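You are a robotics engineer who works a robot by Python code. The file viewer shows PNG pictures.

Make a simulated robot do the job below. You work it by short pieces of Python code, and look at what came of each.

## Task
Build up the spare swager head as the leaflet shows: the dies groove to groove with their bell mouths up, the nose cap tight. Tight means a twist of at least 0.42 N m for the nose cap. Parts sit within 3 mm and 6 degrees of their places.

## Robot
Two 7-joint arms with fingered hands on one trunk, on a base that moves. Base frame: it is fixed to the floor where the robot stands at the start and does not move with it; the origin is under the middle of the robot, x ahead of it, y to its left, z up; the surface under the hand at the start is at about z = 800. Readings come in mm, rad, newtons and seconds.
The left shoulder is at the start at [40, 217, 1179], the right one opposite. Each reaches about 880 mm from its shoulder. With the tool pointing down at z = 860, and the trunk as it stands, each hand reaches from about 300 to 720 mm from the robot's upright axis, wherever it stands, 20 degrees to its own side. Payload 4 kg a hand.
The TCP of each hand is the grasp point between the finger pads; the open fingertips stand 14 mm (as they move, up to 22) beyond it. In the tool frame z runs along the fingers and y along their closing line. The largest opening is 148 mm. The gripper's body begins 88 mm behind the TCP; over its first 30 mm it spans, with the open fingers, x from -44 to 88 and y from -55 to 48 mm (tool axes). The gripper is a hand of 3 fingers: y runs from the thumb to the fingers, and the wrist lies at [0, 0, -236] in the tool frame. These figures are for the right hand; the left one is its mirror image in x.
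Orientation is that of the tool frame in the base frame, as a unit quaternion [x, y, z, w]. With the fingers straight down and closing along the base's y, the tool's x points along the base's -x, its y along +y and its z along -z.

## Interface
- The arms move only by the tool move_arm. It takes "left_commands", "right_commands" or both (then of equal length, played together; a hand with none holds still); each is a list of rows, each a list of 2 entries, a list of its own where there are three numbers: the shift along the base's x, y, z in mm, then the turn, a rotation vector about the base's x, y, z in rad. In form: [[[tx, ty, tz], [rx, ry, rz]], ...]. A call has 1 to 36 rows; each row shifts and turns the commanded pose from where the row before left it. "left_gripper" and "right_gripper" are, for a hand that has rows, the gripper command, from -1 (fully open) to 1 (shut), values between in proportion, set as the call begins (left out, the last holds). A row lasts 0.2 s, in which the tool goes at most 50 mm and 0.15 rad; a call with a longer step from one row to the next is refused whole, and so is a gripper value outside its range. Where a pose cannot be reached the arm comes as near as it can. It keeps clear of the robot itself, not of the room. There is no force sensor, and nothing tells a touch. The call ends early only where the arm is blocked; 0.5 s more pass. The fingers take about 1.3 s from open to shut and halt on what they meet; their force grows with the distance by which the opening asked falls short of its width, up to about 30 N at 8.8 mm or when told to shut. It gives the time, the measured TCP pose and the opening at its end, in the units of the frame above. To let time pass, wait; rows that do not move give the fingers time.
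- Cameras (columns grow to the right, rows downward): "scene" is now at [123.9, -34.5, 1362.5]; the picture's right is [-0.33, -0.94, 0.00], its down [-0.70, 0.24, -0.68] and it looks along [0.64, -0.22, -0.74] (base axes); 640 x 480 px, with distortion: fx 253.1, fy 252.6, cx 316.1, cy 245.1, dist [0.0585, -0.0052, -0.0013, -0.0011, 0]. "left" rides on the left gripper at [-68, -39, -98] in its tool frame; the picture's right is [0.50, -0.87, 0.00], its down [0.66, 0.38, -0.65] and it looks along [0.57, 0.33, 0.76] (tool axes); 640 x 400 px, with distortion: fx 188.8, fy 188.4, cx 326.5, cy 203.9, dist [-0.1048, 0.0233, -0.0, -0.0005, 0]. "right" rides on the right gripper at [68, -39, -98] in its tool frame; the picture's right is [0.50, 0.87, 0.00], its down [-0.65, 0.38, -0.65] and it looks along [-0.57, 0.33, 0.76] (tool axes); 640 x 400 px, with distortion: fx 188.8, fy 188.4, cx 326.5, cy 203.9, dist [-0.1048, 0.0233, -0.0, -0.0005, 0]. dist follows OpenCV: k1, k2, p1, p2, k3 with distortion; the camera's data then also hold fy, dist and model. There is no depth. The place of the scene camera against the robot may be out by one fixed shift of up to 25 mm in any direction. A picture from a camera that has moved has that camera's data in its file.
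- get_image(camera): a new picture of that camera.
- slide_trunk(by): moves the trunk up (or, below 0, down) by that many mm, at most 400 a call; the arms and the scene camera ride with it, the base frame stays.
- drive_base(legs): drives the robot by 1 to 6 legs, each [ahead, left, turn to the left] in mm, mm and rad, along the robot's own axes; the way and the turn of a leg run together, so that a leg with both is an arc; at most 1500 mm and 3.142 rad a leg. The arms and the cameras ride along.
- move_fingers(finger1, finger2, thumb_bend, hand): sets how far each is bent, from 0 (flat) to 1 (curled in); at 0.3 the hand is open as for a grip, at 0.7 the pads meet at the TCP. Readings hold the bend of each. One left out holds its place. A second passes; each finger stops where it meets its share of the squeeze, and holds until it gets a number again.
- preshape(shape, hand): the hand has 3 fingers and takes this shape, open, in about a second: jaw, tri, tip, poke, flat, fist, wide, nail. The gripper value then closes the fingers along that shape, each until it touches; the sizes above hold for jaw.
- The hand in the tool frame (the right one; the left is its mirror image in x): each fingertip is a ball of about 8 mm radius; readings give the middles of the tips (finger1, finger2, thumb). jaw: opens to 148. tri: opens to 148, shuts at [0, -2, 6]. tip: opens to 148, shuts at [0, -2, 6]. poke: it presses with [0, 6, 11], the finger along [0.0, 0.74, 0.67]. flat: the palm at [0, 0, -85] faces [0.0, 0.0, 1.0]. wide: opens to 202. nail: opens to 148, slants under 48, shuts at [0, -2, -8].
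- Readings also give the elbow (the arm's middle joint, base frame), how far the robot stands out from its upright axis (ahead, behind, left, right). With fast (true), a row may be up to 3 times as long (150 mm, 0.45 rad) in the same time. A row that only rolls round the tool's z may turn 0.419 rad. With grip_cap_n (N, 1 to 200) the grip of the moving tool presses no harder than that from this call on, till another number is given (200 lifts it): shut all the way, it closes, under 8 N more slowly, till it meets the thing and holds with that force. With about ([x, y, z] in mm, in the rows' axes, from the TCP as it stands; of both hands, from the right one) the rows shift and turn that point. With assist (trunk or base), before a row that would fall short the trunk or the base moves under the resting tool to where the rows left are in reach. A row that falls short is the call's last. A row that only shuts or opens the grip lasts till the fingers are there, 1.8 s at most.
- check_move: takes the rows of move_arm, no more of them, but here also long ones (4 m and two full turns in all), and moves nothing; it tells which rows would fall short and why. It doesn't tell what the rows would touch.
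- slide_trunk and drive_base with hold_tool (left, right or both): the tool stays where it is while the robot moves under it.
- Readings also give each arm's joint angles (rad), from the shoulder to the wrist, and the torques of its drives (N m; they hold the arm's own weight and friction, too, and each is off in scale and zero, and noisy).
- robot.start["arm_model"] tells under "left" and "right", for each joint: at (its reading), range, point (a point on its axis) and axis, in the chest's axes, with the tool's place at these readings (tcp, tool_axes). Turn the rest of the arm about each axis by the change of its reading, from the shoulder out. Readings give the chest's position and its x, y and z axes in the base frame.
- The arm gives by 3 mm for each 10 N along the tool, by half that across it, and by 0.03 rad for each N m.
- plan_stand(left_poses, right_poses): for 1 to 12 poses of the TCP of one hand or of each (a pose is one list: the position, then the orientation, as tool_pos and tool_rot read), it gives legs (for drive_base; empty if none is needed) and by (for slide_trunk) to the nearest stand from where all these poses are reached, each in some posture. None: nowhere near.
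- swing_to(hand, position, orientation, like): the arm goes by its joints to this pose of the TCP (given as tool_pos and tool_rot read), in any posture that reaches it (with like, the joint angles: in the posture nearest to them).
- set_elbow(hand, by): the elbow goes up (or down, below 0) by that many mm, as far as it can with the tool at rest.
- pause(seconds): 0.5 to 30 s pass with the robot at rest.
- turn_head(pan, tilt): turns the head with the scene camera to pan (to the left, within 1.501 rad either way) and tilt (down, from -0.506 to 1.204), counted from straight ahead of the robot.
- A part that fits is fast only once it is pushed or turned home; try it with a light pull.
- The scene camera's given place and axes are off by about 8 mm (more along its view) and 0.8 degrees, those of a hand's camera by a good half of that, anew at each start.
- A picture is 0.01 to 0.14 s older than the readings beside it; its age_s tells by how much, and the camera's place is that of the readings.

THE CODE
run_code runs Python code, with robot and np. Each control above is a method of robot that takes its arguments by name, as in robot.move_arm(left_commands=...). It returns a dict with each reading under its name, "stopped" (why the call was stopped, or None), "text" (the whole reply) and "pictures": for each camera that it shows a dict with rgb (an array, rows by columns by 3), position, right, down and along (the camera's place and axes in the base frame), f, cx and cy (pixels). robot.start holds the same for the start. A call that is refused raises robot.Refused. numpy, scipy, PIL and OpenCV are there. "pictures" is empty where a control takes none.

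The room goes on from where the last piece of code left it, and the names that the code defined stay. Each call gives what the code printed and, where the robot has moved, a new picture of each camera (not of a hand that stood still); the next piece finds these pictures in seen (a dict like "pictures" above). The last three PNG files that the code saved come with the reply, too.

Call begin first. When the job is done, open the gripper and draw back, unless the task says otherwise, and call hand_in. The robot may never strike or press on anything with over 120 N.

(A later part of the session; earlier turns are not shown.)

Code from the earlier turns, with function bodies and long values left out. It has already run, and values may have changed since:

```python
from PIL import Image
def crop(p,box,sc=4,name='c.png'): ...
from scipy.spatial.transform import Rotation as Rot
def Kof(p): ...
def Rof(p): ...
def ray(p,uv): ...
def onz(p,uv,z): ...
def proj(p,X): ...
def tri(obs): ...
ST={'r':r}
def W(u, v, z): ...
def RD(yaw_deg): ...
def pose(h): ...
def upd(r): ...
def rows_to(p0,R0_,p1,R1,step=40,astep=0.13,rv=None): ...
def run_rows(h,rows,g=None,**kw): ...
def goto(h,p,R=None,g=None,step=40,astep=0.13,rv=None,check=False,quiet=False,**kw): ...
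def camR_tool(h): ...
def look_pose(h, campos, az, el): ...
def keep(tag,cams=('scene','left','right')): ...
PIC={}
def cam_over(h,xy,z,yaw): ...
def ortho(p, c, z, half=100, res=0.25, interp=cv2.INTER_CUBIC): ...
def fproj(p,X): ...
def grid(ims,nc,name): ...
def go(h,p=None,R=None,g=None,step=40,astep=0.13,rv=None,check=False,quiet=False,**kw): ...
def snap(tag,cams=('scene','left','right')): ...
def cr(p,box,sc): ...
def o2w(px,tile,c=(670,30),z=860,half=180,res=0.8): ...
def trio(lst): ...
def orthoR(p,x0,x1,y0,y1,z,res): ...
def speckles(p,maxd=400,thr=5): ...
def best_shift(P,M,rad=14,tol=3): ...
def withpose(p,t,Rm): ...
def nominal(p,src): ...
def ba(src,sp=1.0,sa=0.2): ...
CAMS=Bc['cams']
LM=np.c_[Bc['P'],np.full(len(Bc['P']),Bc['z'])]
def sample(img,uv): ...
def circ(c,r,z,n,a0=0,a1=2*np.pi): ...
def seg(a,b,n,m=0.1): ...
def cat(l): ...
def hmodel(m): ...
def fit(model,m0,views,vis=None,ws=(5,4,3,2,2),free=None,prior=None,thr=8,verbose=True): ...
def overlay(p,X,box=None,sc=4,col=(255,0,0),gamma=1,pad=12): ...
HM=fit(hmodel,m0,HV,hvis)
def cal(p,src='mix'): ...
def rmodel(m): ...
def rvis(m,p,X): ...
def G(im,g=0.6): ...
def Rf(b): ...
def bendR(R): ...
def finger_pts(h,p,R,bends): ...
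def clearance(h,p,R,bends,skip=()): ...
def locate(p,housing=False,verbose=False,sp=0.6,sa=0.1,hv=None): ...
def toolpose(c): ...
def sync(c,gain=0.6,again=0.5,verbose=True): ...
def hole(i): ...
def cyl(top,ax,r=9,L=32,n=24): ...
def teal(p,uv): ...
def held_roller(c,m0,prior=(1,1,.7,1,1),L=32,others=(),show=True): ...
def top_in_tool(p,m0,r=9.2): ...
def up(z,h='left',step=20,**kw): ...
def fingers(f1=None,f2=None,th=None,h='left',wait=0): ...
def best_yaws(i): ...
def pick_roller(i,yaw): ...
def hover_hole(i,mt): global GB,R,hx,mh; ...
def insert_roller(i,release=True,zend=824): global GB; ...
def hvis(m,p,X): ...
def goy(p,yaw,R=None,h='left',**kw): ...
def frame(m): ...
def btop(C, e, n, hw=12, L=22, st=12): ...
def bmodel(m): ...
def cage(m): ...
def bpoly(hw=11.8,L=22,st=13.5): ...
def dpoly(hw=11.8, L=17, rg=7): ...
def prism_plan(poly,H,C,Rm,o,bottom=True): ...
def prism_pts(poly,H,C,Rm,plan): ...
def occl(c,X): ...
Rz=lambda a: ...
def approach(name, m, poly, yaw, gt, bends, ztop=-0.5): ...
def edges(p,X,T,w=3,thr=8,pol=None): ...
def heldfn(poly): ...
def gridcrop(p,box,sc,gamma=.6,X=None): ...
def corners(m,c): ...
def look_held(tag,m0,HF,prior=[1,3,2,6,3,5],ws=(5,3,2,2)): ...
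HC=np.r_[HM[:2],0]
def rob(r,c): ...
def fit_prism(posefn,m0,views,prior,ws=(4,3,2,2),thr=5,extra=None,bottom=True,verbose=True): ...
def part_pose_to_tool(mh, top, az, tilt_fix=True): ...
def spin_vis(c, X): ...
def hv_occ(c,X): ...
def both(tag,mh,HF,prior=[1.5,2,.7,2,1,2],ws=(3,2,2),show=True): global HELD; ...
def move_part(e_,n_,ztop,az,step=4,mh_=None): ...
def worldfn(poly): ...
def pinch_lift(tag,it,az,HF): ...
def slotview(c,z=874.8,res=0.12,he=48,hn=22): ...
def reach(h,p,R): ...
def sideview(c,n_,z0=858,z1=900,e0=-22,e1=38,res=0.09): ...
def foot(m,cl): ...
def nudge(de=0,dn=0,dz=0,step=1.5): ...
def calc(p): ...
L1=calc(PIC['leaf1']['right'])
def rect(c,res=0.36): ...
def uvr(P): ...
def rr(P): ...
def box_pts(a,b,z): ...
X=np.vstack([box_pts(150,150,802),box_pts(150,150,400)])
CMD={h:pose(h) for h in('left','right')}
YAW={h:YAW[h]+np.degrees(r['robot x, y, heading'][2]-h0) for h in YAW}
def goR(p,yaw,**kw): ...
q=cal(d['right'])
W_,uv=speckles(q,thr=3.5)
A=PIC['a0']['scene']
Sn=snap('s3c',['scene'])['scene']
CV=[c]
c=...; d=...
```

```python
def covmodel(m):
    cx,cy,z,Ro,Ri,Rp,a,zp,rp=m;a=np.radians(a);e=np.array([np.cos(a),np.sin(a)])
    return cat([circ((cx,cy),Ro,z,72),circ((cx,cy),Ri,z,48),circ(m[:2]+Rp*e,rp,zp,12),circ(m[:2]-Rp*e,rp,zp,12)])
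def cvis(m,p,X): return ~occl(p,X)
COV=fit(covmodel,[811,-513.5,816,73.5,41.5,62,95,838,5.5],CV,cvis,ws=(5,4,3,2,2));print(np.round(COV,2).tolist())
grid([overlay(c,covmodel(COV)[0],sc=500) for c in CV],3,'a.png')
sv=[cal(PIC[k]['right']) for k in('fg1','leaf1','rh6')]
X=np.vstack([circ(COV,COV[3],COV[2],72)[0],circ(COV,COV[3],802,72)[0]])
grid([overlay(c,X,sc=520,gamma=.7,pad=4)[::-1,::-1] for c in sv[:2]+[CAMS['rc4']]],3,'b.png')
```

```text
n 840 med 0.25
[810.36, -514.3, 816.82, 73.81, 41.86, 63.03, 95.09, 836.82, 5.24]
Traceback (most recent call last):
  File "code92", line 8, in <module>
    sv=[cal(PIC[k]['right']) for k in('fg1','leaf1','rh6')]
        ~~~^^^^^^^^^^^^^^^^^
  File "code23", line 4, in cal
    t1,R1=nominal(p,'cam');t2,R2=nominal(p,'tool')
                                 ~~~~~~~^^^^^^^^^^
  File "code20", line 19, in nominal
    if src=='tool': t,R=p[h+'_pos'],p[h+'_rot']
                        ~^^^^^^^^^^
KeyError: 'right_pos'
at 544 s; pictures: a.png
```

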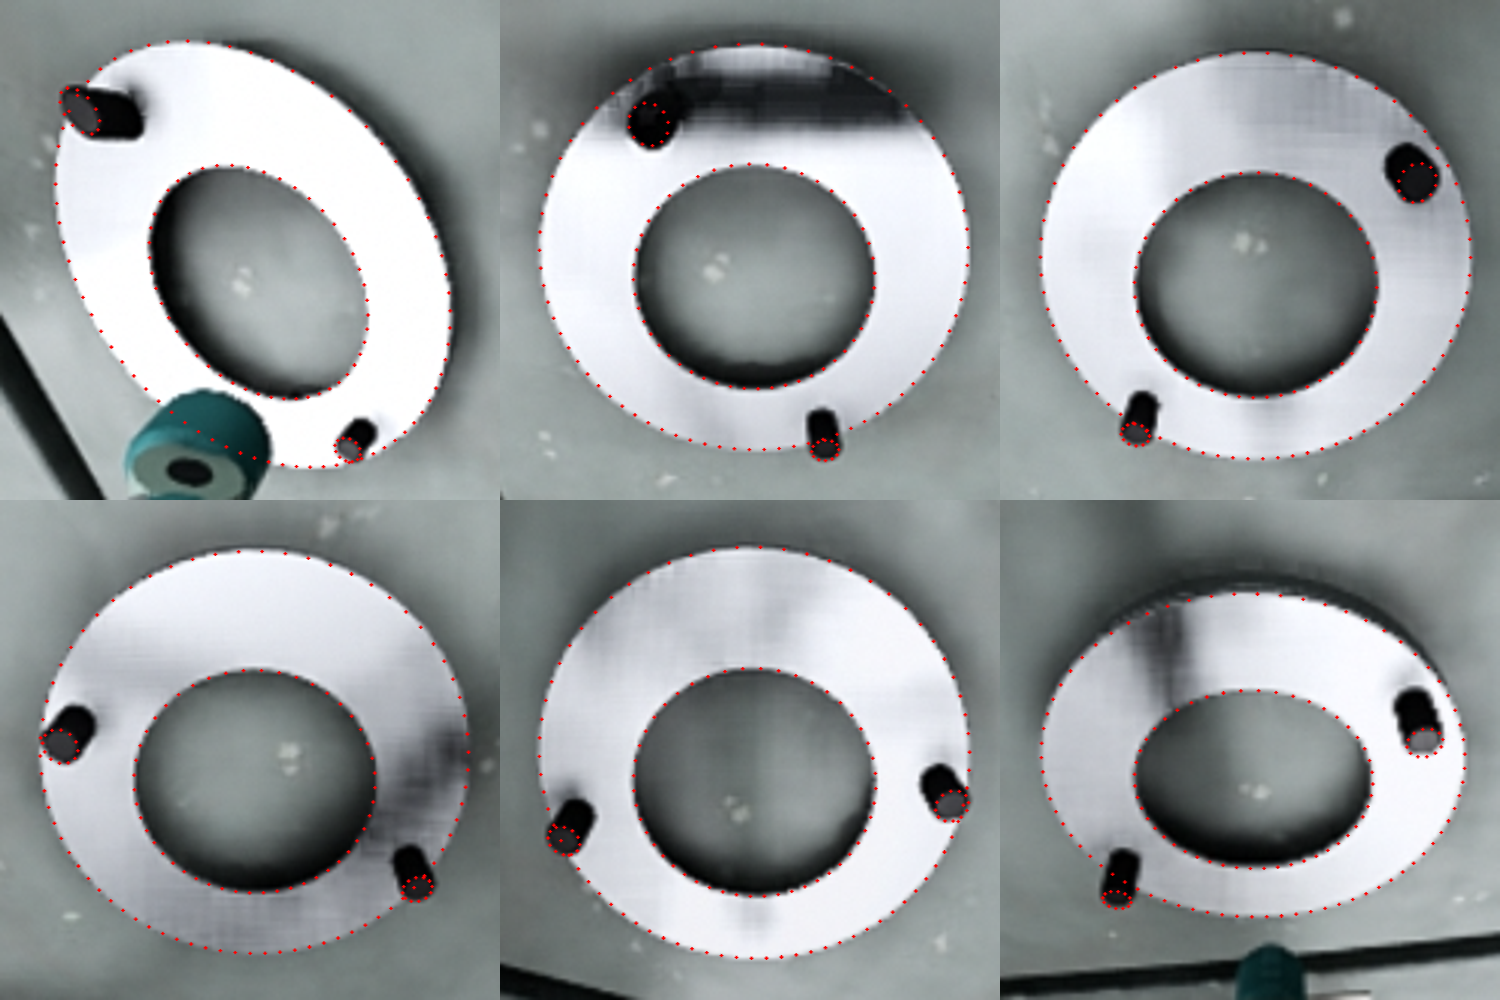

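```python
sv=[cal(PIC['fg1']['right']),L1,cal(PIC['B1h']['left'])]
X=np.vstack([circ(COV,COV[3],COV[2],72)[0],circ(COV,COV[3],802,72)[0]])
ims=[overlay(c,X[::3],sc=750,gamma=.7,pad=4)[::-1,::-1] for c in sv[:2]]
grid(ims,2,'b.png')
```

```text
at 544 s; pictures: b.png
```

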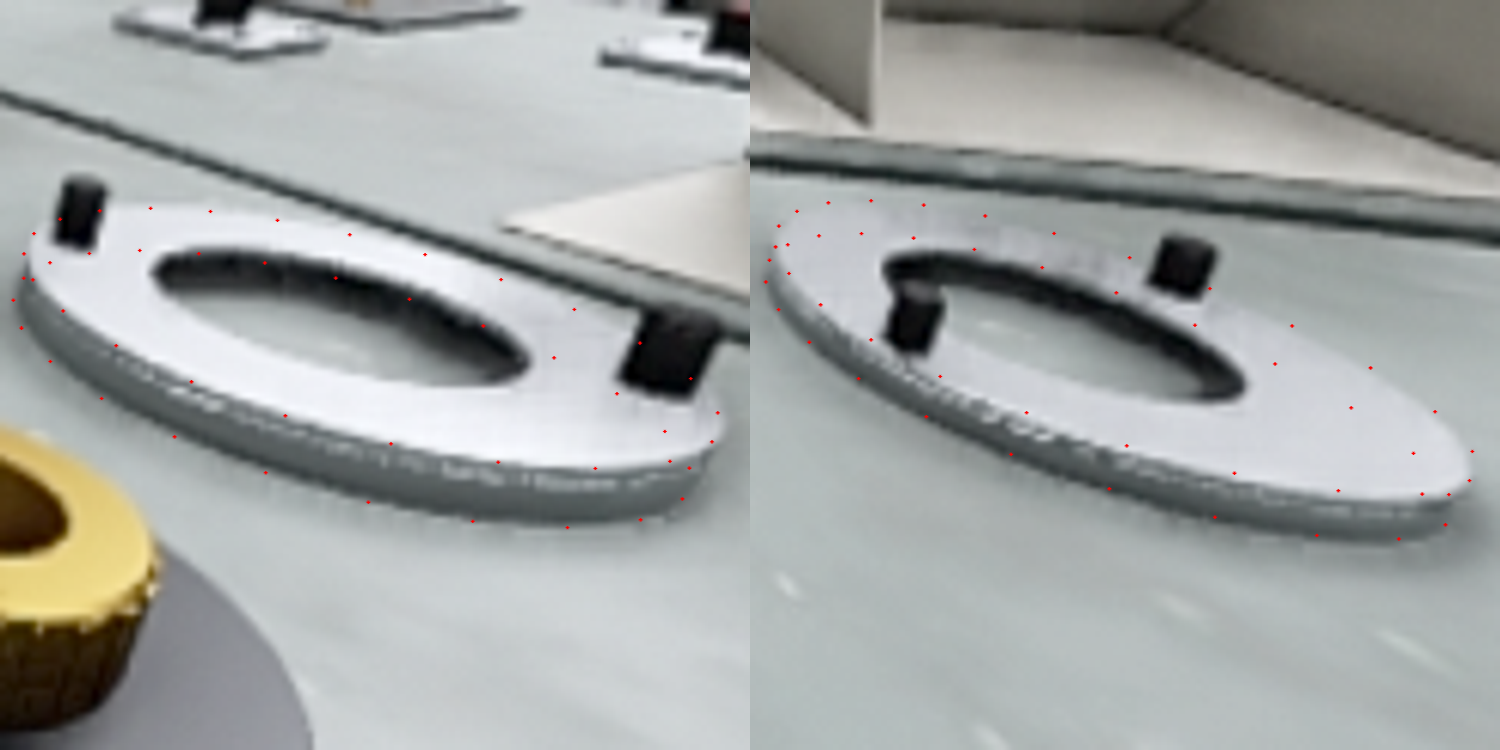

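```python
b92=bendR(93);print(b92)
go('right',(780,-490,900),quiet=True)
r=fingers(b92,b92,b92,h='right',wait=.5);print(r['right_fingertips'])
goR((COV[0],COV[1],890),95.1)
go('right',(COV[0],COV[1],850),step=12)
d=snap('cg0',['right']);c=locate(d['right'],False,True,sp=1);sync(c,.8)
m=fit(covmodel,COV,[c],cvis,ws=(4,3,2),free=[0,1,6]);print(m-COV)
go('right',(m[0],m[1],821),step=6,grip_cap_n=25)
d=snap('cg1',['right']);c=locate(d['right'],False,True,sp=1);sync(c,.6)
m=fit(covmodel,COV,[c],cvis,ws=(4,3,2),free=[0,1,2,6]);print(m-COV)
tp,tR=toolpose(c);print('cover top in tool',tR.inv().apply(m[:3]-tp),'tips world',tp+tR.apply(c['right_tips']))
Image.fromarray(overlay(c,covmodel(m)[0],sc=900,pad=40)).save('a.png')
```

```text
0.20294117647058824
[[80.8, 46.8, 0.2], [-81.2, 47.7, 1.3], [0.0, -93.3, -0.3]]
right at [ 809.5 -515.5  890.3] err [-0.9 -1.2  0.3] ang [ 0.1 -0.1  0. ] w 146.6 q7 -0.52
right at [ 811.3 -516.4  850.3] err [ 0.9 -2.1  0.3] ang [ 0.1 -0.1 -0.2] w 146.6 q7 -0.485
loc right nsp 9 [0.76, 0.22, -0.54, 0.01, -0.03, 0.01]
true-cmd [ 2.1 -1.2 -0.9] [0.09, -0.07, -0.12]
n 142 med 0.16
[-0.4 -0.   0.   0.   0.   0.  -0.3  0.   0. ]
right at [ 808.9 -514.4  821.8] err [-1.1 -0.1  0.8] ang [ 0.  -0.  -0.1] w 146.6 q7 -0.464
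loc right nsp 7 [0.34, 0.1, -0.9, 0.01, -0.03, 0.16]
true-cmd [-0.5  0.3 -0.5] [0.02, -0.06, 0.02]
n 140 med 0.24
[-0.3  0.   0.1  0.   0.   0.  -0.2  0.   0. ]
cover top in tool [ 0.4 -0.6  3.6] tips world [[ 770.  -598.6  820.2]
 [ 755.3 -437.   819.9]
 [ 902.5 -505.7  821. ]]
at 555 s; pictures: scene, right, a.png
```

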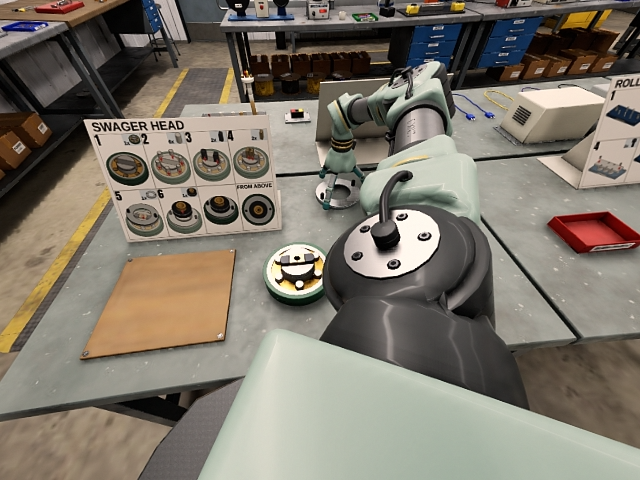

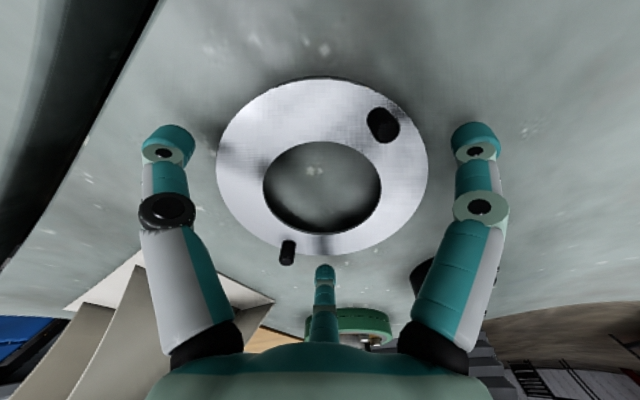

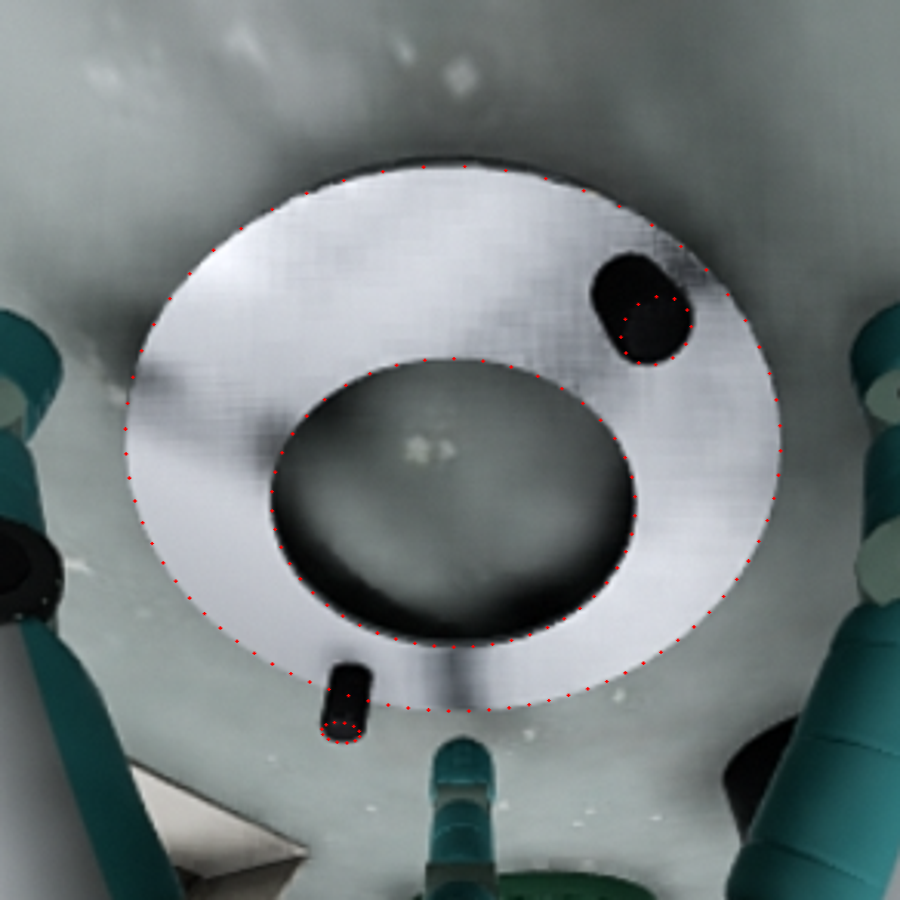

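```python
go('right',CMD['right'][0]+[0,0,-3],step=1.5)
b=bendR(85);r=fingers(b,b,b,h='right',wait=.5);print(r['right_fingertips'])
r=fingers(.38,.38,.38,h='right',wait=1.5);print(r['right_fingertips'],r['right_bend'],r['right_tool_pos'])
tq0=np.array(r['right_joint torques'])
def covheld(m,c):
    tp,tR=c['_rt'];Rt=Rot.from_rotvec(np.radians([m[3],m[4],0])).as_matrix()@RD(0).as_matrix().T@Rz(m[5])
    return tp+tR.apply(m[:3]),tR.as_matrix()@Rt
def fit_cov(c,m0,prior=(3,3,2,2,2,3),vis=cvis):
    c['_rt']=toolpose(c);X0,T0=covmodel(np.r_[0,0,0,COV[3:6],0,COV[7]-COV[2],5.6])
    def model(m):
        C,Rm=covheld(m,c);return C+X0@Rm.T,T0@Rm.T
    m=fit(model,m0,[c],vis,ws=(4,3,2,2),prior=prior);C,Rm=covheld(m,c)
    print('cover in tool',np.round(m,2).tolist(),'world',C,'normal',np.round(np.degrees(Rm[:2,2]),2).tolist(),'az %.1f'%np.degrees(np.arctan2(Rm[1,0],Rm[0,0])))
    return m,model(m)[0]
d=snap('cg2',['right']);c=locate(d['right'],False,True,sp=1);mc,X=fit_cov(c,[0,0,1,0,0,0]);im1=overlay(c,X,sc=650,pad=50)
go('right',CMD['right'][0]+[0,0,8],step=2);r=ST['r'];print(r['right_fingertips'],np.array(r['right_joint torques'])-tq0)
d=snap('cg3',['right']);c=locate(d['right'],False,True,sp=1);mc,X=fit_cov(c,mc)
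grid([im1,overlay(c,X,sc=650,pad=50)],2,'a.png')
```

```text
right at [ 808.  -515.3  818.4] err [-1.7 -1.2  0.7] ang [ 0.1  0.1 -0.1] w 146.6 q7 -0.463
[[74.1, 43.7, 5.2], [-74.3, 42.8, 3.7], [-0.2, -84.8, 5.4]]
[[69.9, 38.9, 4.3], [-64.7, 38.9, 5.0], [-0.3, -81.3, 3.0]] [0.31, 0.34, 0.33] [807.5, -514.3, 819.0]
loc right nsp 6 [0.39, 0.64, -0.49, 0.04, -0.03, 0.01]
n 137 med 0.2
cover in tool [2.83, -1.59, -0.28, 0.05, 0.47, 0.75] world [ 810.1 -516.3  817.9] normal [-0.12, 0.29] az 95.8
right at [ 807.2 -515.7  827.5] err [-2.5 -1.6  1.8] ang [0.1 0.1 0.1] w 124.1 q7 -0.457
[[69.9, 38.9, 4.3], [-64.7, 38.9, 5.0], [-0.3, -81.3, 3.0]] [ 0.3  0.1  0.6  0.4 -0.1  0.1 -0. ]
loc right nsp 6 [0.68, 0.32, -0.09, -0.04, -0.06, -0.04]
n 137 med 0.18
cover in tool [2.84, -1.57, -0.25, 0.01, 0.45, 0.73] world [ 810.6 -516.7  826.8] normal [-0.09, 0.38] az 95.7
at 562 s; pictures: scene, right, a.png
```

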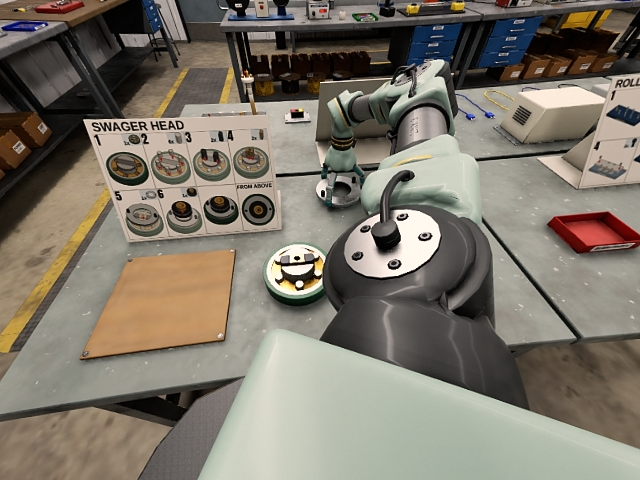

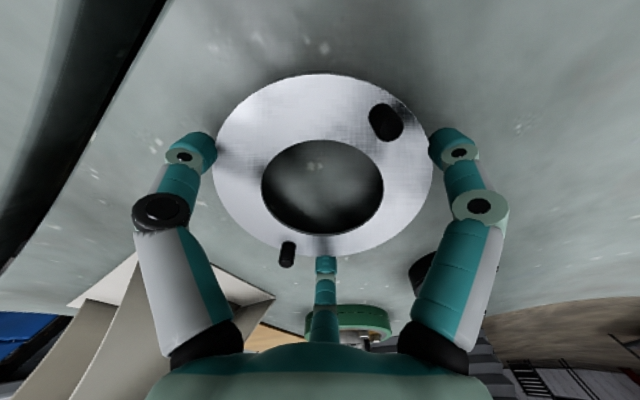

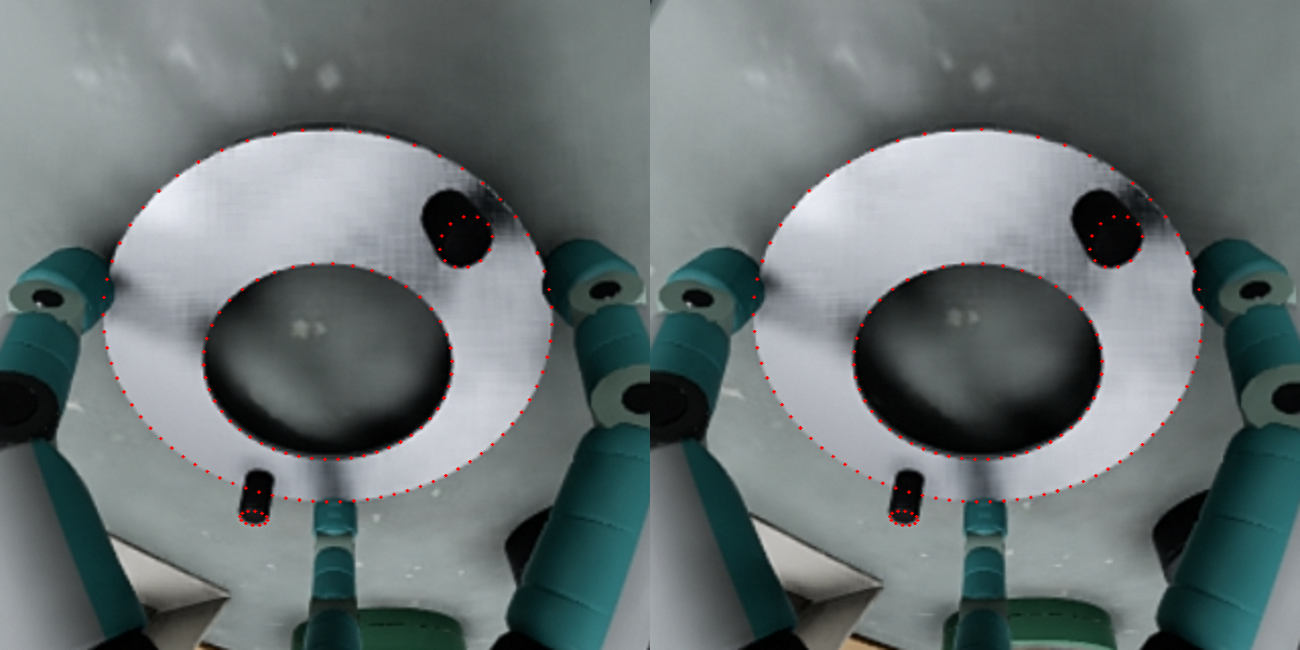

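```python
def cov_to_tool(m,top,az):
    Rt=Rot.from_rotvec(np.radians([m[3],m[4],0])).as_matrix()@RD(0).as_matrix().T@Rz(m[5])
    R=Rot.from_matrix(Rz(az)@Rt.T);return np.array(top)-R.apply(m[:3]),R
up(920,h='right',step=10)
go('right',(670,-440,920),RD(80),step=15)
p,R=cov_to_tool(mc,HC+[0,0,920],68.5);go('right',p,R,step=15);YAW['right']=68
upd(robot.pause(seconds=.5))
def hv_cov(c,X):
    # housing points seen past the held cover and the fingers
    c['_rt']=toolpose(c);C,Rm=covheld(mc,c);o=c['position'];v=hv_occ(c,X)
    for dz in(0,5,14):
        z=C[2]-dz;Y=o+(X-o)*((z-o[2])/(X[:,2]-o[2]))[:,None];r_=np.hypot(*(Y-C)[:,:2].T)
        v&=(X[:,2]>z)|(r_>76)|(r_<(40 if dz<10 else 64))
    return v
def covlook(tag):
    d=snap(tag,['right']);c=locate(d['right'],True,True,hv=hv_cov,sp=1);m,X=fit_cov(c,mc,prior=(1,1,1,1,1,2))
    C,Rm=covheld(m,c);print('offset from axis',(C-HC)[:2],'z',C[2],c['right_tips'].tolist())
    Xh=hmodel(HM)[0];Xh=Xh[hvis(HM,c,Xh)&hv_cov(c,Xh)]
    return m,c,overlay(c,np.vstack([X,Xh]),(190,40,460,290),3)
m,c,im=covlook('ci0');sync(c,.9)
p,R=cov_to_tool(m,HC+[0,0,895],68.5);go('right',p,R,step=6)
m,c,im2=covlook('ci1');sync(c,.8)
grid([im,im2],2,'a.png')
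```

```text
right at [ 667.9 -439.8  922.3] err [-2.1  0.2  2.3] ang [ 0.   0.  -0.1] w 124.1 q7 0.304
right at [ 575.8 -255.7  922. ] err [-2.2 -1.4  2.2] ang [-0.   0.2 -0.2] w 124.0 q7 1.279
loc right nsp 7 [1.32, 0.82, -0.71, 0.19, 0.04, 0.03]
n 138 med 0.26
cover in tool [2.93, -1.52, 0.22, -0.26, 0.46, 0.22] world [ 578.3 -257.2  920.8] normal [0.39, -0.27] az 67.8
offset from axis [-0.1  0.4] z 920.8096365352765 [[70.2, 39.1, 3.2], [-64.7, 38.9, 5.0], [-0.3, -81.3, 3.0]]
true-cmd [-0.   0.4  1.3] [0.18, 0.14, -0.2]
right at [ 574.9 -254.1  894.8] err [-3.2  0.2 -0.4] ang [-0.1  0.1 -0.1] w 124.0 q7 1.335
loc right nsp 10 [0.8, 0.12, -0.26, 0.08, 0.03, -0.03]
n 143 med 0.26
cover in tool [3.06, -1.44, 0.22, -0.15, 0.46, -0.25] world [ 576.7 -257.5  894.8] normal [0.04, 0.07] az 67.8
offset from axis [-1.7  0. ] z 894.769211502186 [[70.2, 39.1, 3.2], [-64.7, 38.9, 5.0], [-0.3, -81.3, 3.0]]
true-cmd [-1.5  0.1 -0.2] [-0.03, 0.13, -0.2]
at 573 s; pictures: scene, right, a.png
```

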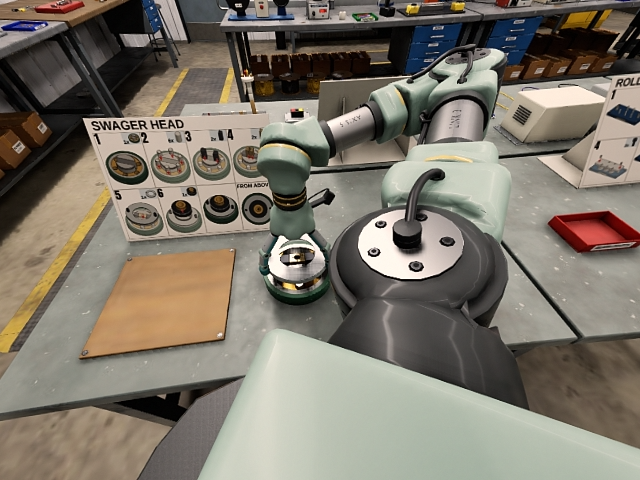

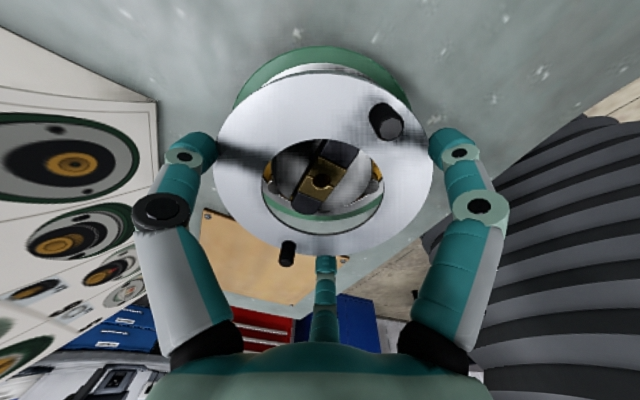

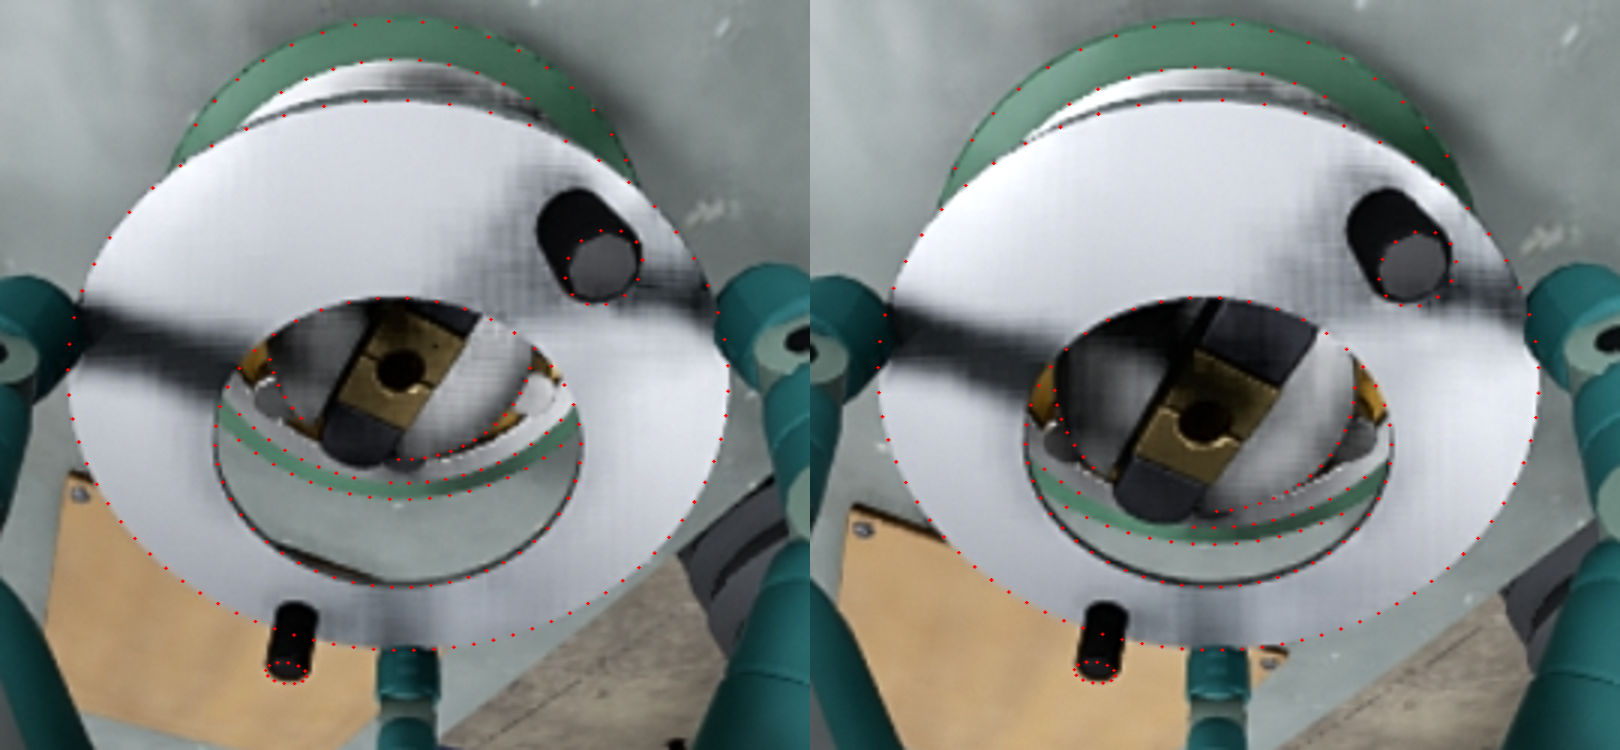

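```python
mc=m;ims=[]
for z in (884,877,869,861,856):
    p,R=cov_to_tool(mc,HC+[0,0,z],68.5);go('right',p,R,step=2.5,quiet=True)
    m,c,im=covlook('ci2');sync(c,.6);ims.append(im)
    C,Rm=covheld(m,c)
    if C[2]-z>1.8 or np.abs(m[3:5]-mc[3:5]).max()>1 or np.linalg.norm((C-HC)[:2])>1.6:print('HOLD');break
grid([ims[1 if len(ims)>1 else 0],ims[-1]],2,'a.png')
```

```text
loc right nsp 11 [0.67, 0.13, -1.76, 0.02, 0.04, 0.01]
n 138 med 0.28
cover in tool [3.05, -1.5, 0.23, -0.17, 0.54, 0.47] world [ 579.3 -257.7  882.5] normal [0.2, 0.22] az 69.1
offset from axis [ 0.9 -0.1] z 882.4961274501443 [[70.2, 39.1, 3.2], [-64.7, 38.9, 5.0], [-0.3, -81.3, 3.0]]
true-cmd [ 0.8 -0.1 -1.5] [-0.15, 0.15, -0.15]
loc right nsp 11 [1.31, -0.01, -0.83, 0.07, 0.09, 0.07]
n 141 med 0.23
cover in tool [3.09, -1.53, 0.23, -0.19, 0.53, -0.31] world [ 578.5 -257.7  877.2] normal [0.03, -0.23] az 68.8
offset from axis [ 0.1 -0.2] z 877.178680718297 [[70.2, 39.1, 3.2], [-64.7, 38.9, 5.0], [-0.3, -81.3, 3.0]]
true-cmd [-0.  -0.1  0.2] [0.28, -0.03, 0.32]
loc right nsp 13 [0.98, 0.17, -1.77, 0.17, 0.13, -0.02]
n 135 med 0.21
cover in tool [3.09, -1.54, 0.24, -0.17, 0.59, 0.51] world [ 579.1 -257.   868.6] normal [0.13, -0.19] az 69.6
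offset from axis [0.7 0.5] z 868.5818825024555 [[70.2, 39.1, 3.2], [-64.7, 38.9, 5.0], [-0.3, -81.3, 3.0]]
true-cmd [ 0.6  0.6 -0.4] [0.3, 0.07, 0.34]
loc right nsp 14 [0.24, 0.6, -0.75, 0.12, 0.01, -0.04]
n 125 med 0.23
cover in tool [3.14, -1.5, 0.31, -0.13, 0.57, -0.27] world [ 577.6 -257.9  861.2] normal [-0.3, 0.09] az 68.4
offset from axis [-0.8 -0.4] z 861.1626877895601 [[70.2, 39.1, 3.2], [-64.7, 38.9, 5.0], [-0.3, -81.3, 3.0]]
true-cmd [-0.8 -0.3  0.3] [0.02, -0.32, -0.12]
loc right nsp 13 [1.16, 0.02, -1.51, 0.05, 0.04, 0.1]
n 116 med 0.22
cover in tool [3.19, -1.36, 0.4, -0.31, 0.54, -0.32] world [ 578.8 -257.4  855.4] normal [0.07, 0.39] az 68.3
offset from axis [0.4 0.2] z 855.3610029089812 [[70.0, 39.6, 3.5], [-64.7, 38.9, 5.0], [-0.3, -81.3, 3.0]]
true-cmd [ 0.6  0.3 -0.5] [-0.38, -0.09, -0.16]
at 578 s; pictures: scene, right, a.png
```

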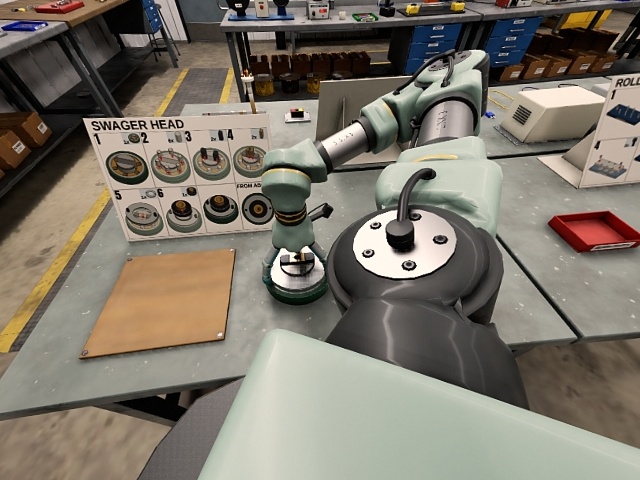

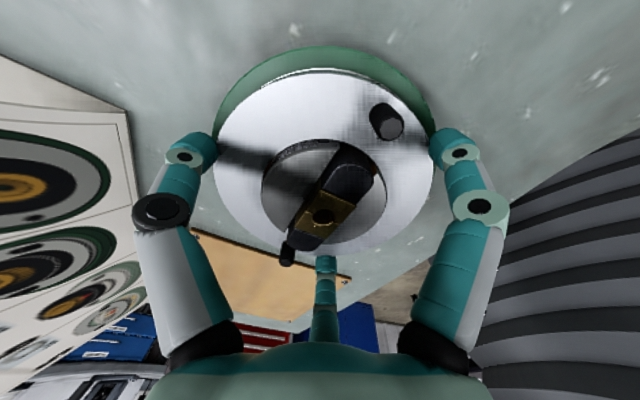

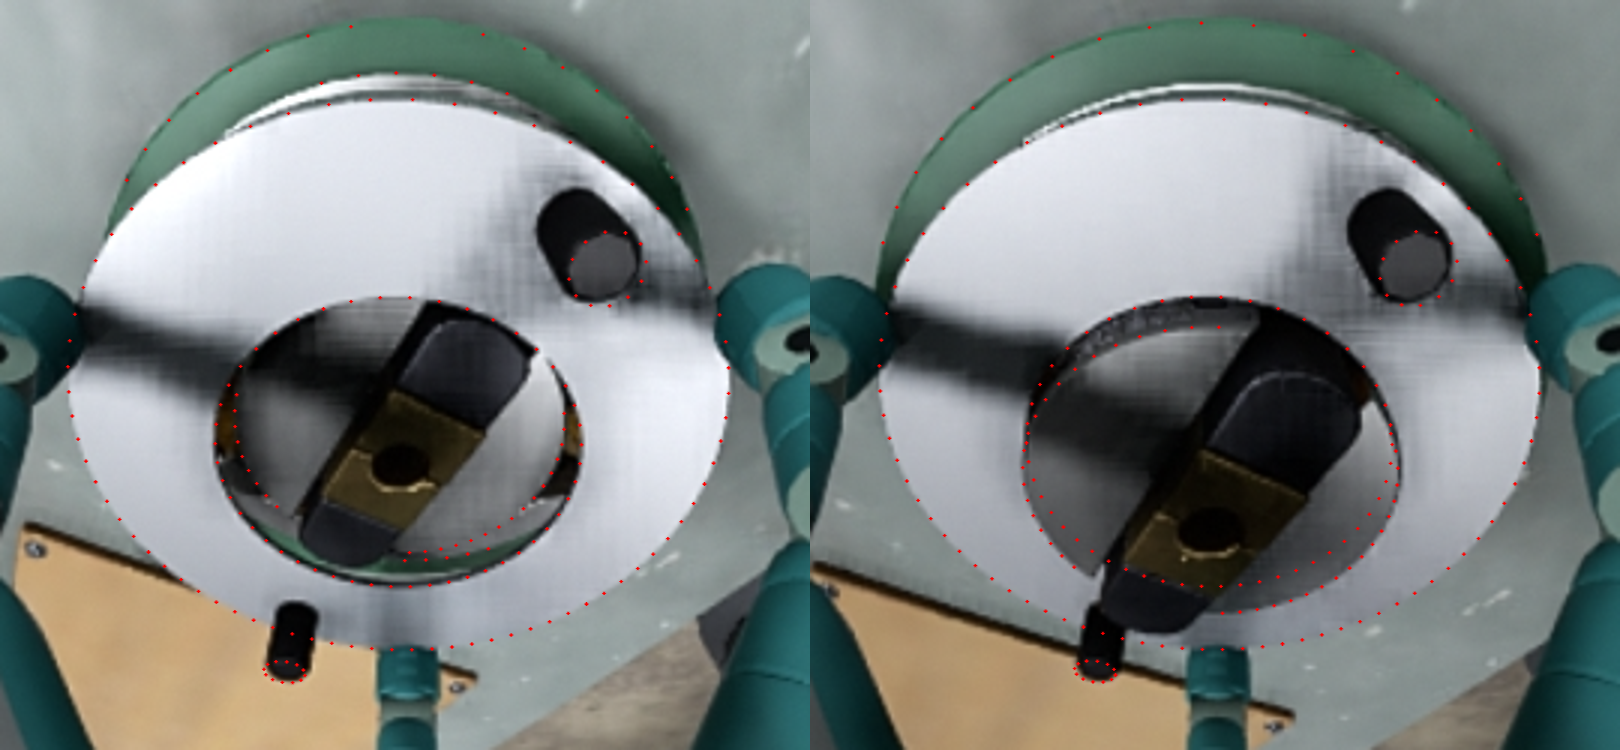

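```python
p,R=cov_to_tool(mc,HC+[0,0,852.3],68.5);go('right',p,R,step=1.2,quiet=True)
m,c,im=covlook('ci3')
r=fingers(b92,b92,b92,h='right',wait=.7);print(r['right_fingertips'])
up(930,h='right',step=8)
def hv_after(c,X):
    o=c['position'];v=hv_occ(c,X)
    for z in(853,846,840):
        Y=o+(X-o)*((z-o[2])/(X[:,2]-o[2]))[:,None];v&=(X[:,2]>z)|(np.hypot(*(Y-HC)[:,:2].T)>77)
    return v
AV=[]
for k,y in enumerate((68,140,0)):
    goR(HC+[0,0,930],y,quiet=True);d=snap('ca%d'%k,['right']);c=locate(d['right'],True,True,hv=hv_after,sp=1);sync(c);AV.append(c)
X0,T0=covmodel(np.r_[0,0,0,COV[3:6],0,COV[7]-COV[2],5.6])
def covworld(m):
    Rm=Rot.from_rotvec(np.radians([m[3],m[4],0])).as_matrix()@Rz(m[5]);return m[:3]+X0@Rm.T,T0@Rm.T
def cvis2(m,p,X):
    v=~occl(p,X);o=p['position']
    for z in(860,866,875):
        Y=o+(X-o)*((z-o[2])/(X[:,2]-o[2]))[:,None];v&=(np.hypot(*(Y-HC)[:,:2].T)>41.5)
    return v
CW=fit(covworld,[HC[0],HC[1],853,0,0,68.5],AV,cvis2,ws=(4,3,2,2));print(np.round(CW-np.r_[HC,0,0,0],2).tolist())
grid([overlay(c,covworld(CW)[0],sc=520,pad=20) for c in AV],3,'a.png')
```

```text
loc right nsp 11 [0.87, 0.68, -0.62, 0.08, 0.02, 0.05]
n 121 med 0.18
cover in tool [3.17, -1.42, 0.39, -0.21, 0.66, -0.27] world [ 578.9 -257.9  853. ] normal [0.32, -0.08] az 68.4
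offset from axis [ 0.5 -0.3] z 852.9755879332523 [[70.0, 39.6, 3.5], [-64.7, 38.9, 5.0], [-0.3, -81.3, 3.0]]
[[81.3, 46.7, -0.1], [-80.4, 46.3, 0.0], [0.2, -92.4, -0.4]]
loc right nsp 24 [0.33, 1.42, -1.4, -0.0, 0.0, -0.01]
true-cmd [-1.2 -0.5 -0. ] [0.15, -0.01, 0.12]
loc right nsp 24 [-0.18, 1.05, -0.6, -0.1, 0.01, 0.1]
true-cmd [ 0.4  0.3 -0.5] [-0.31, 0.11, 0.22]
loc right nsp 18 [0.5, -0.28, -0.71, 0.07, -0.04, 0.04]
true-cmd [ 0.2 -0.6 -0.4] [-0.14, 0.28, 0.16]
n 341 med 0.27
[0.41, -0.4, 852.74, -0.28, -0.02, 69.14]
at 591 s; pictures: scene, right, a.png
```

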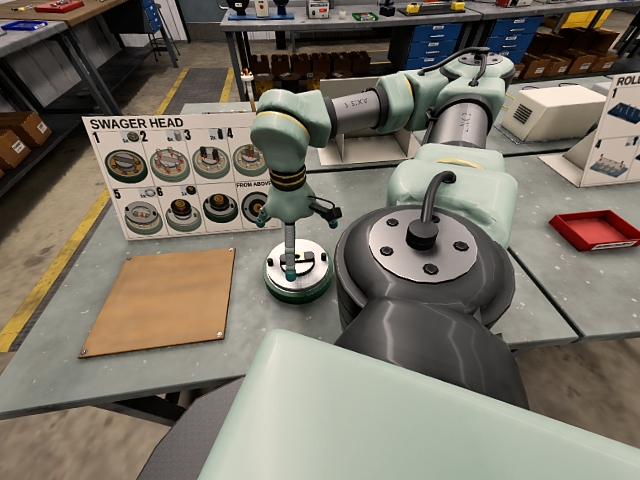

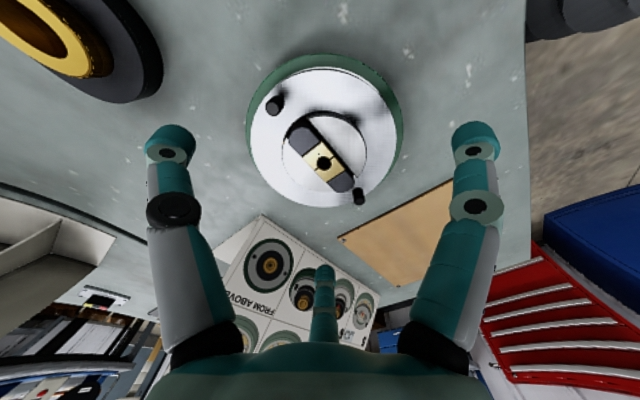

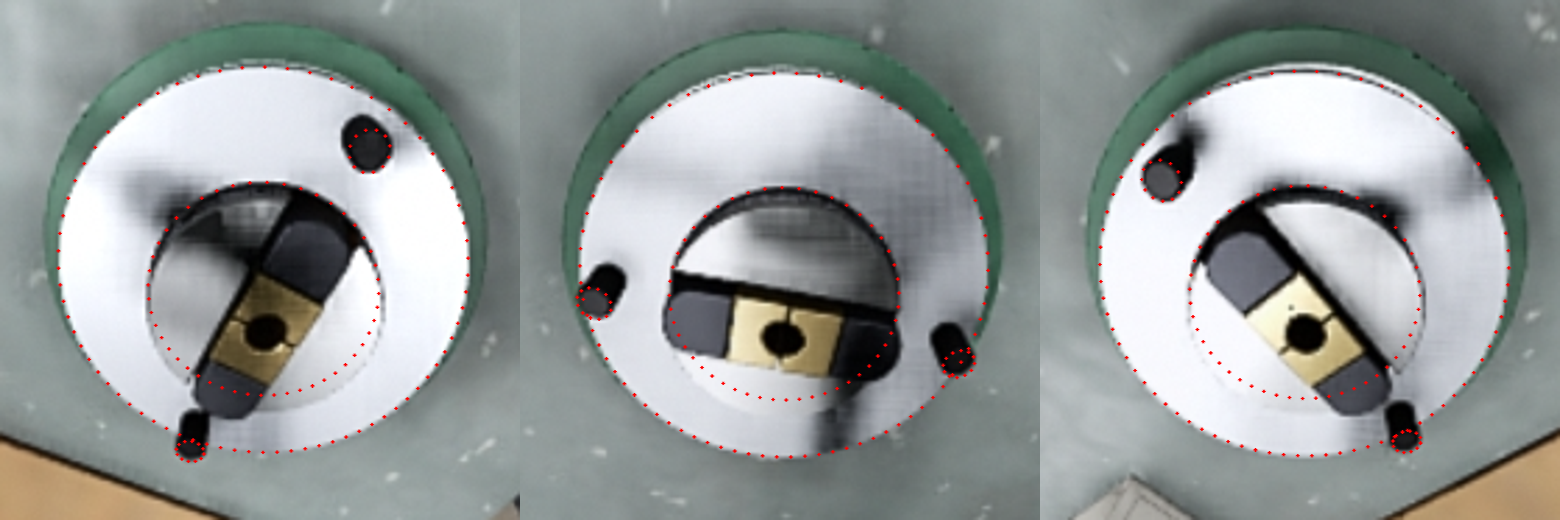

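```python
upd(robot.preshape(shape='tri',hand='right'))
KV=[]
for k,y in enumerate((0,80,160,-60)):
    goR((600,-490,925),y,quiet=True);d=snap('kv%d'%k,['right']);c=locate(d['right'],False,True,sp=1);sync(c);KV.append(c)
grid([G(ortho(c,(600,-490),z,60,0.32),.7) for z in(830,850) for c in KV],4,'a.png')
c=cal(PIC['B0m']['right']);c2=cal(PIC['fg1']['right']);c3=cal(PIC['D0n']['right'])
grid([cr(G(c2['rgb']),(150,50,300,180),4.5)[::-1,::-1],cr(G(c3['rgb']),(0,0,175,130),4.5)[::-1,::-1][:,:675]],2,'b.png')
```

```text
loc right nsp 19 [0.88, 0.28, -0.81, -0.01, -0.08, 0.01]
true-cmd [ 0.4 -0.1  0.9] [-0.13, 0.03, -0.14]
loc right nsp 22 [0.94, 0.46, -1.48, -0.03, 0.12, 0.01]
true-cmd [1.4 0.7 0.2] [-0.01, 0.43, 0.19]
loc right nsp 15 [-0.35, 0.03, -0.51, -0.05, -0.08, -0.11]
true-cmd [-1.1  0.2  0.2] [0.06, 0.11, 0.06]
loc right nsp 11 [0.74, -0.5, -0.58, -0.09, -0.02, -0.02]
true-cmd [-1.  -0.9  0.8] [-0.3, -0.04, -0.33]
at 606 s; pictures: scene, right, a.png, b.png
```

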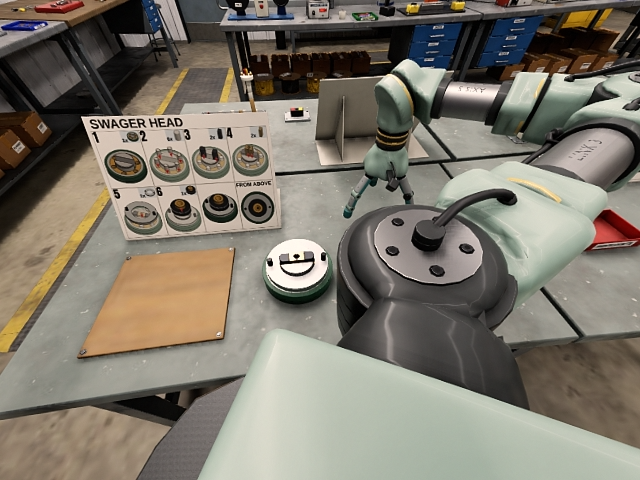

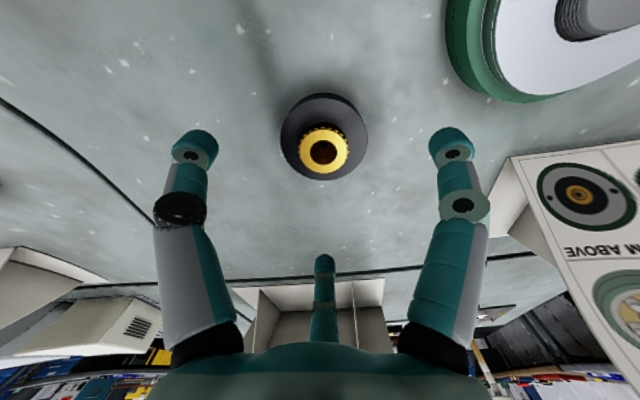

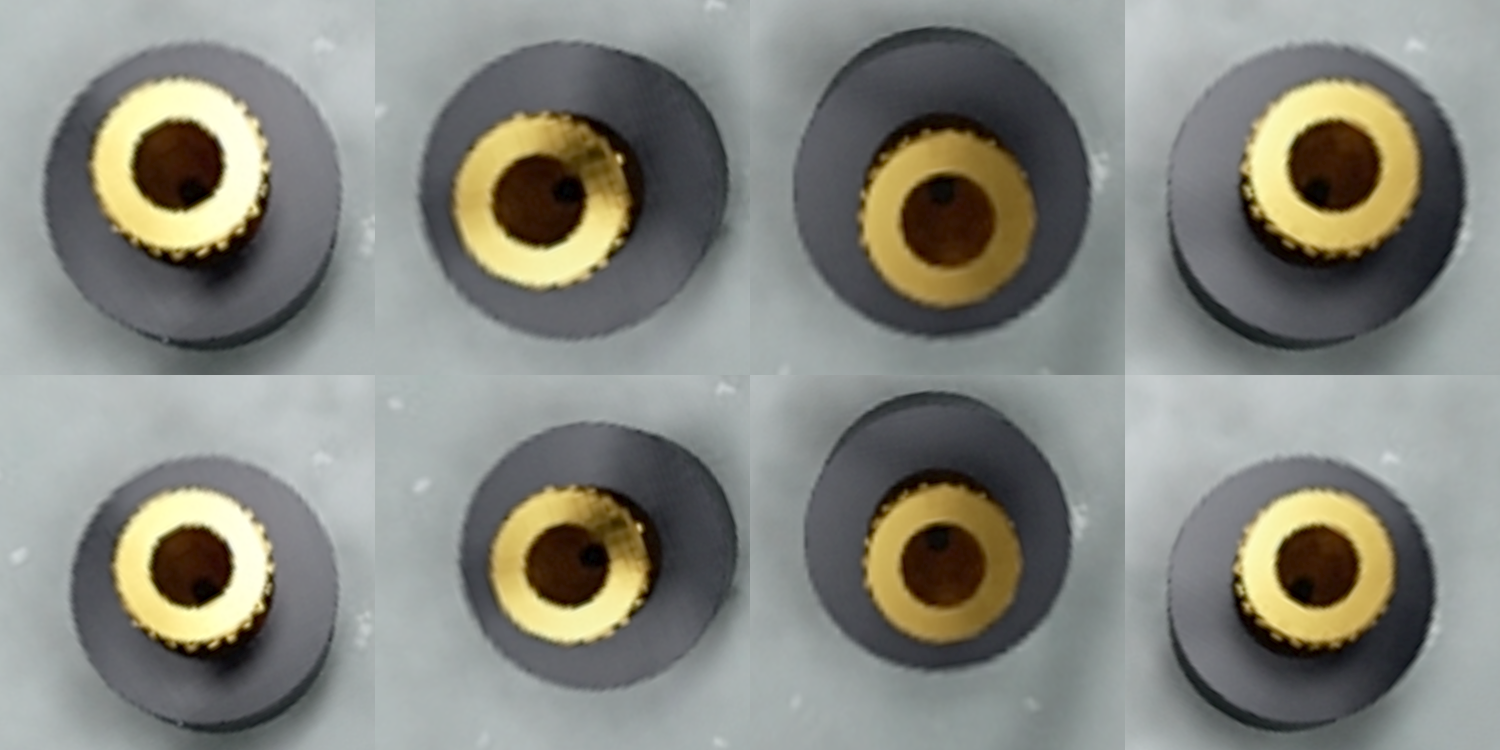

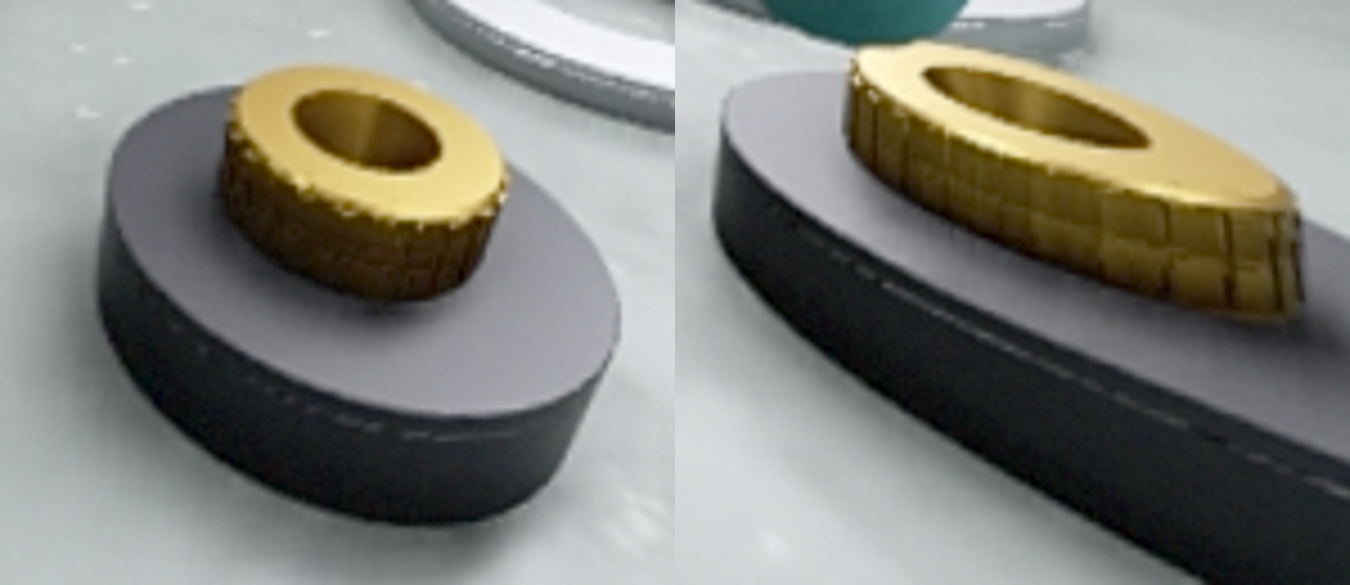

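```python
def capmodel(m):
    cx,cy,zk,Rk,Ri,zb,Rb=m;return cat([circ((cx,cy),Rk,zk,40),circ((cx,cy),Ri,zk,32),circ((cx,cy),Rb,zb,60)])
def kvis(m,p,X):
    v=~occl(p,X);o=p['position'];top=X[:32+40].mean(0)
    Y=o+(X-o)*((top[2]-o[2])/(X[:,2]-o[2]))[:,None];v[72:]&=np.hypot(*(Y-top)[72:,:2].T)>26
    return v
KW=fit(capmodel,[599.5,-490,850,24.5,13,830,47],KV+[CAMS['rc4'],CAMS['rc5'],c2],kvis,ws=(4,3,2,2));print(np.round(KW,2).tolist())
grid([overlay(c,capmodel(KW)[0],sc=380) for c in KV[:3]+[c2]],4,'a.png')
print(ST['r']['right_joint angles'],ST['r']['left_joint angles'])
```

```text
n 897 med 0.19
[598.88, -491.59, 849.86, 24.2, 13.69, 829.51, 47.91]
[1.515, 2.283, -1.595, 2.007, -2.136, 1.805, 2.552] [2.126, 1.145, -1.866, 2.121, -1.937, 2.007, 1.164]
at 606 s; pictures: a.png
```

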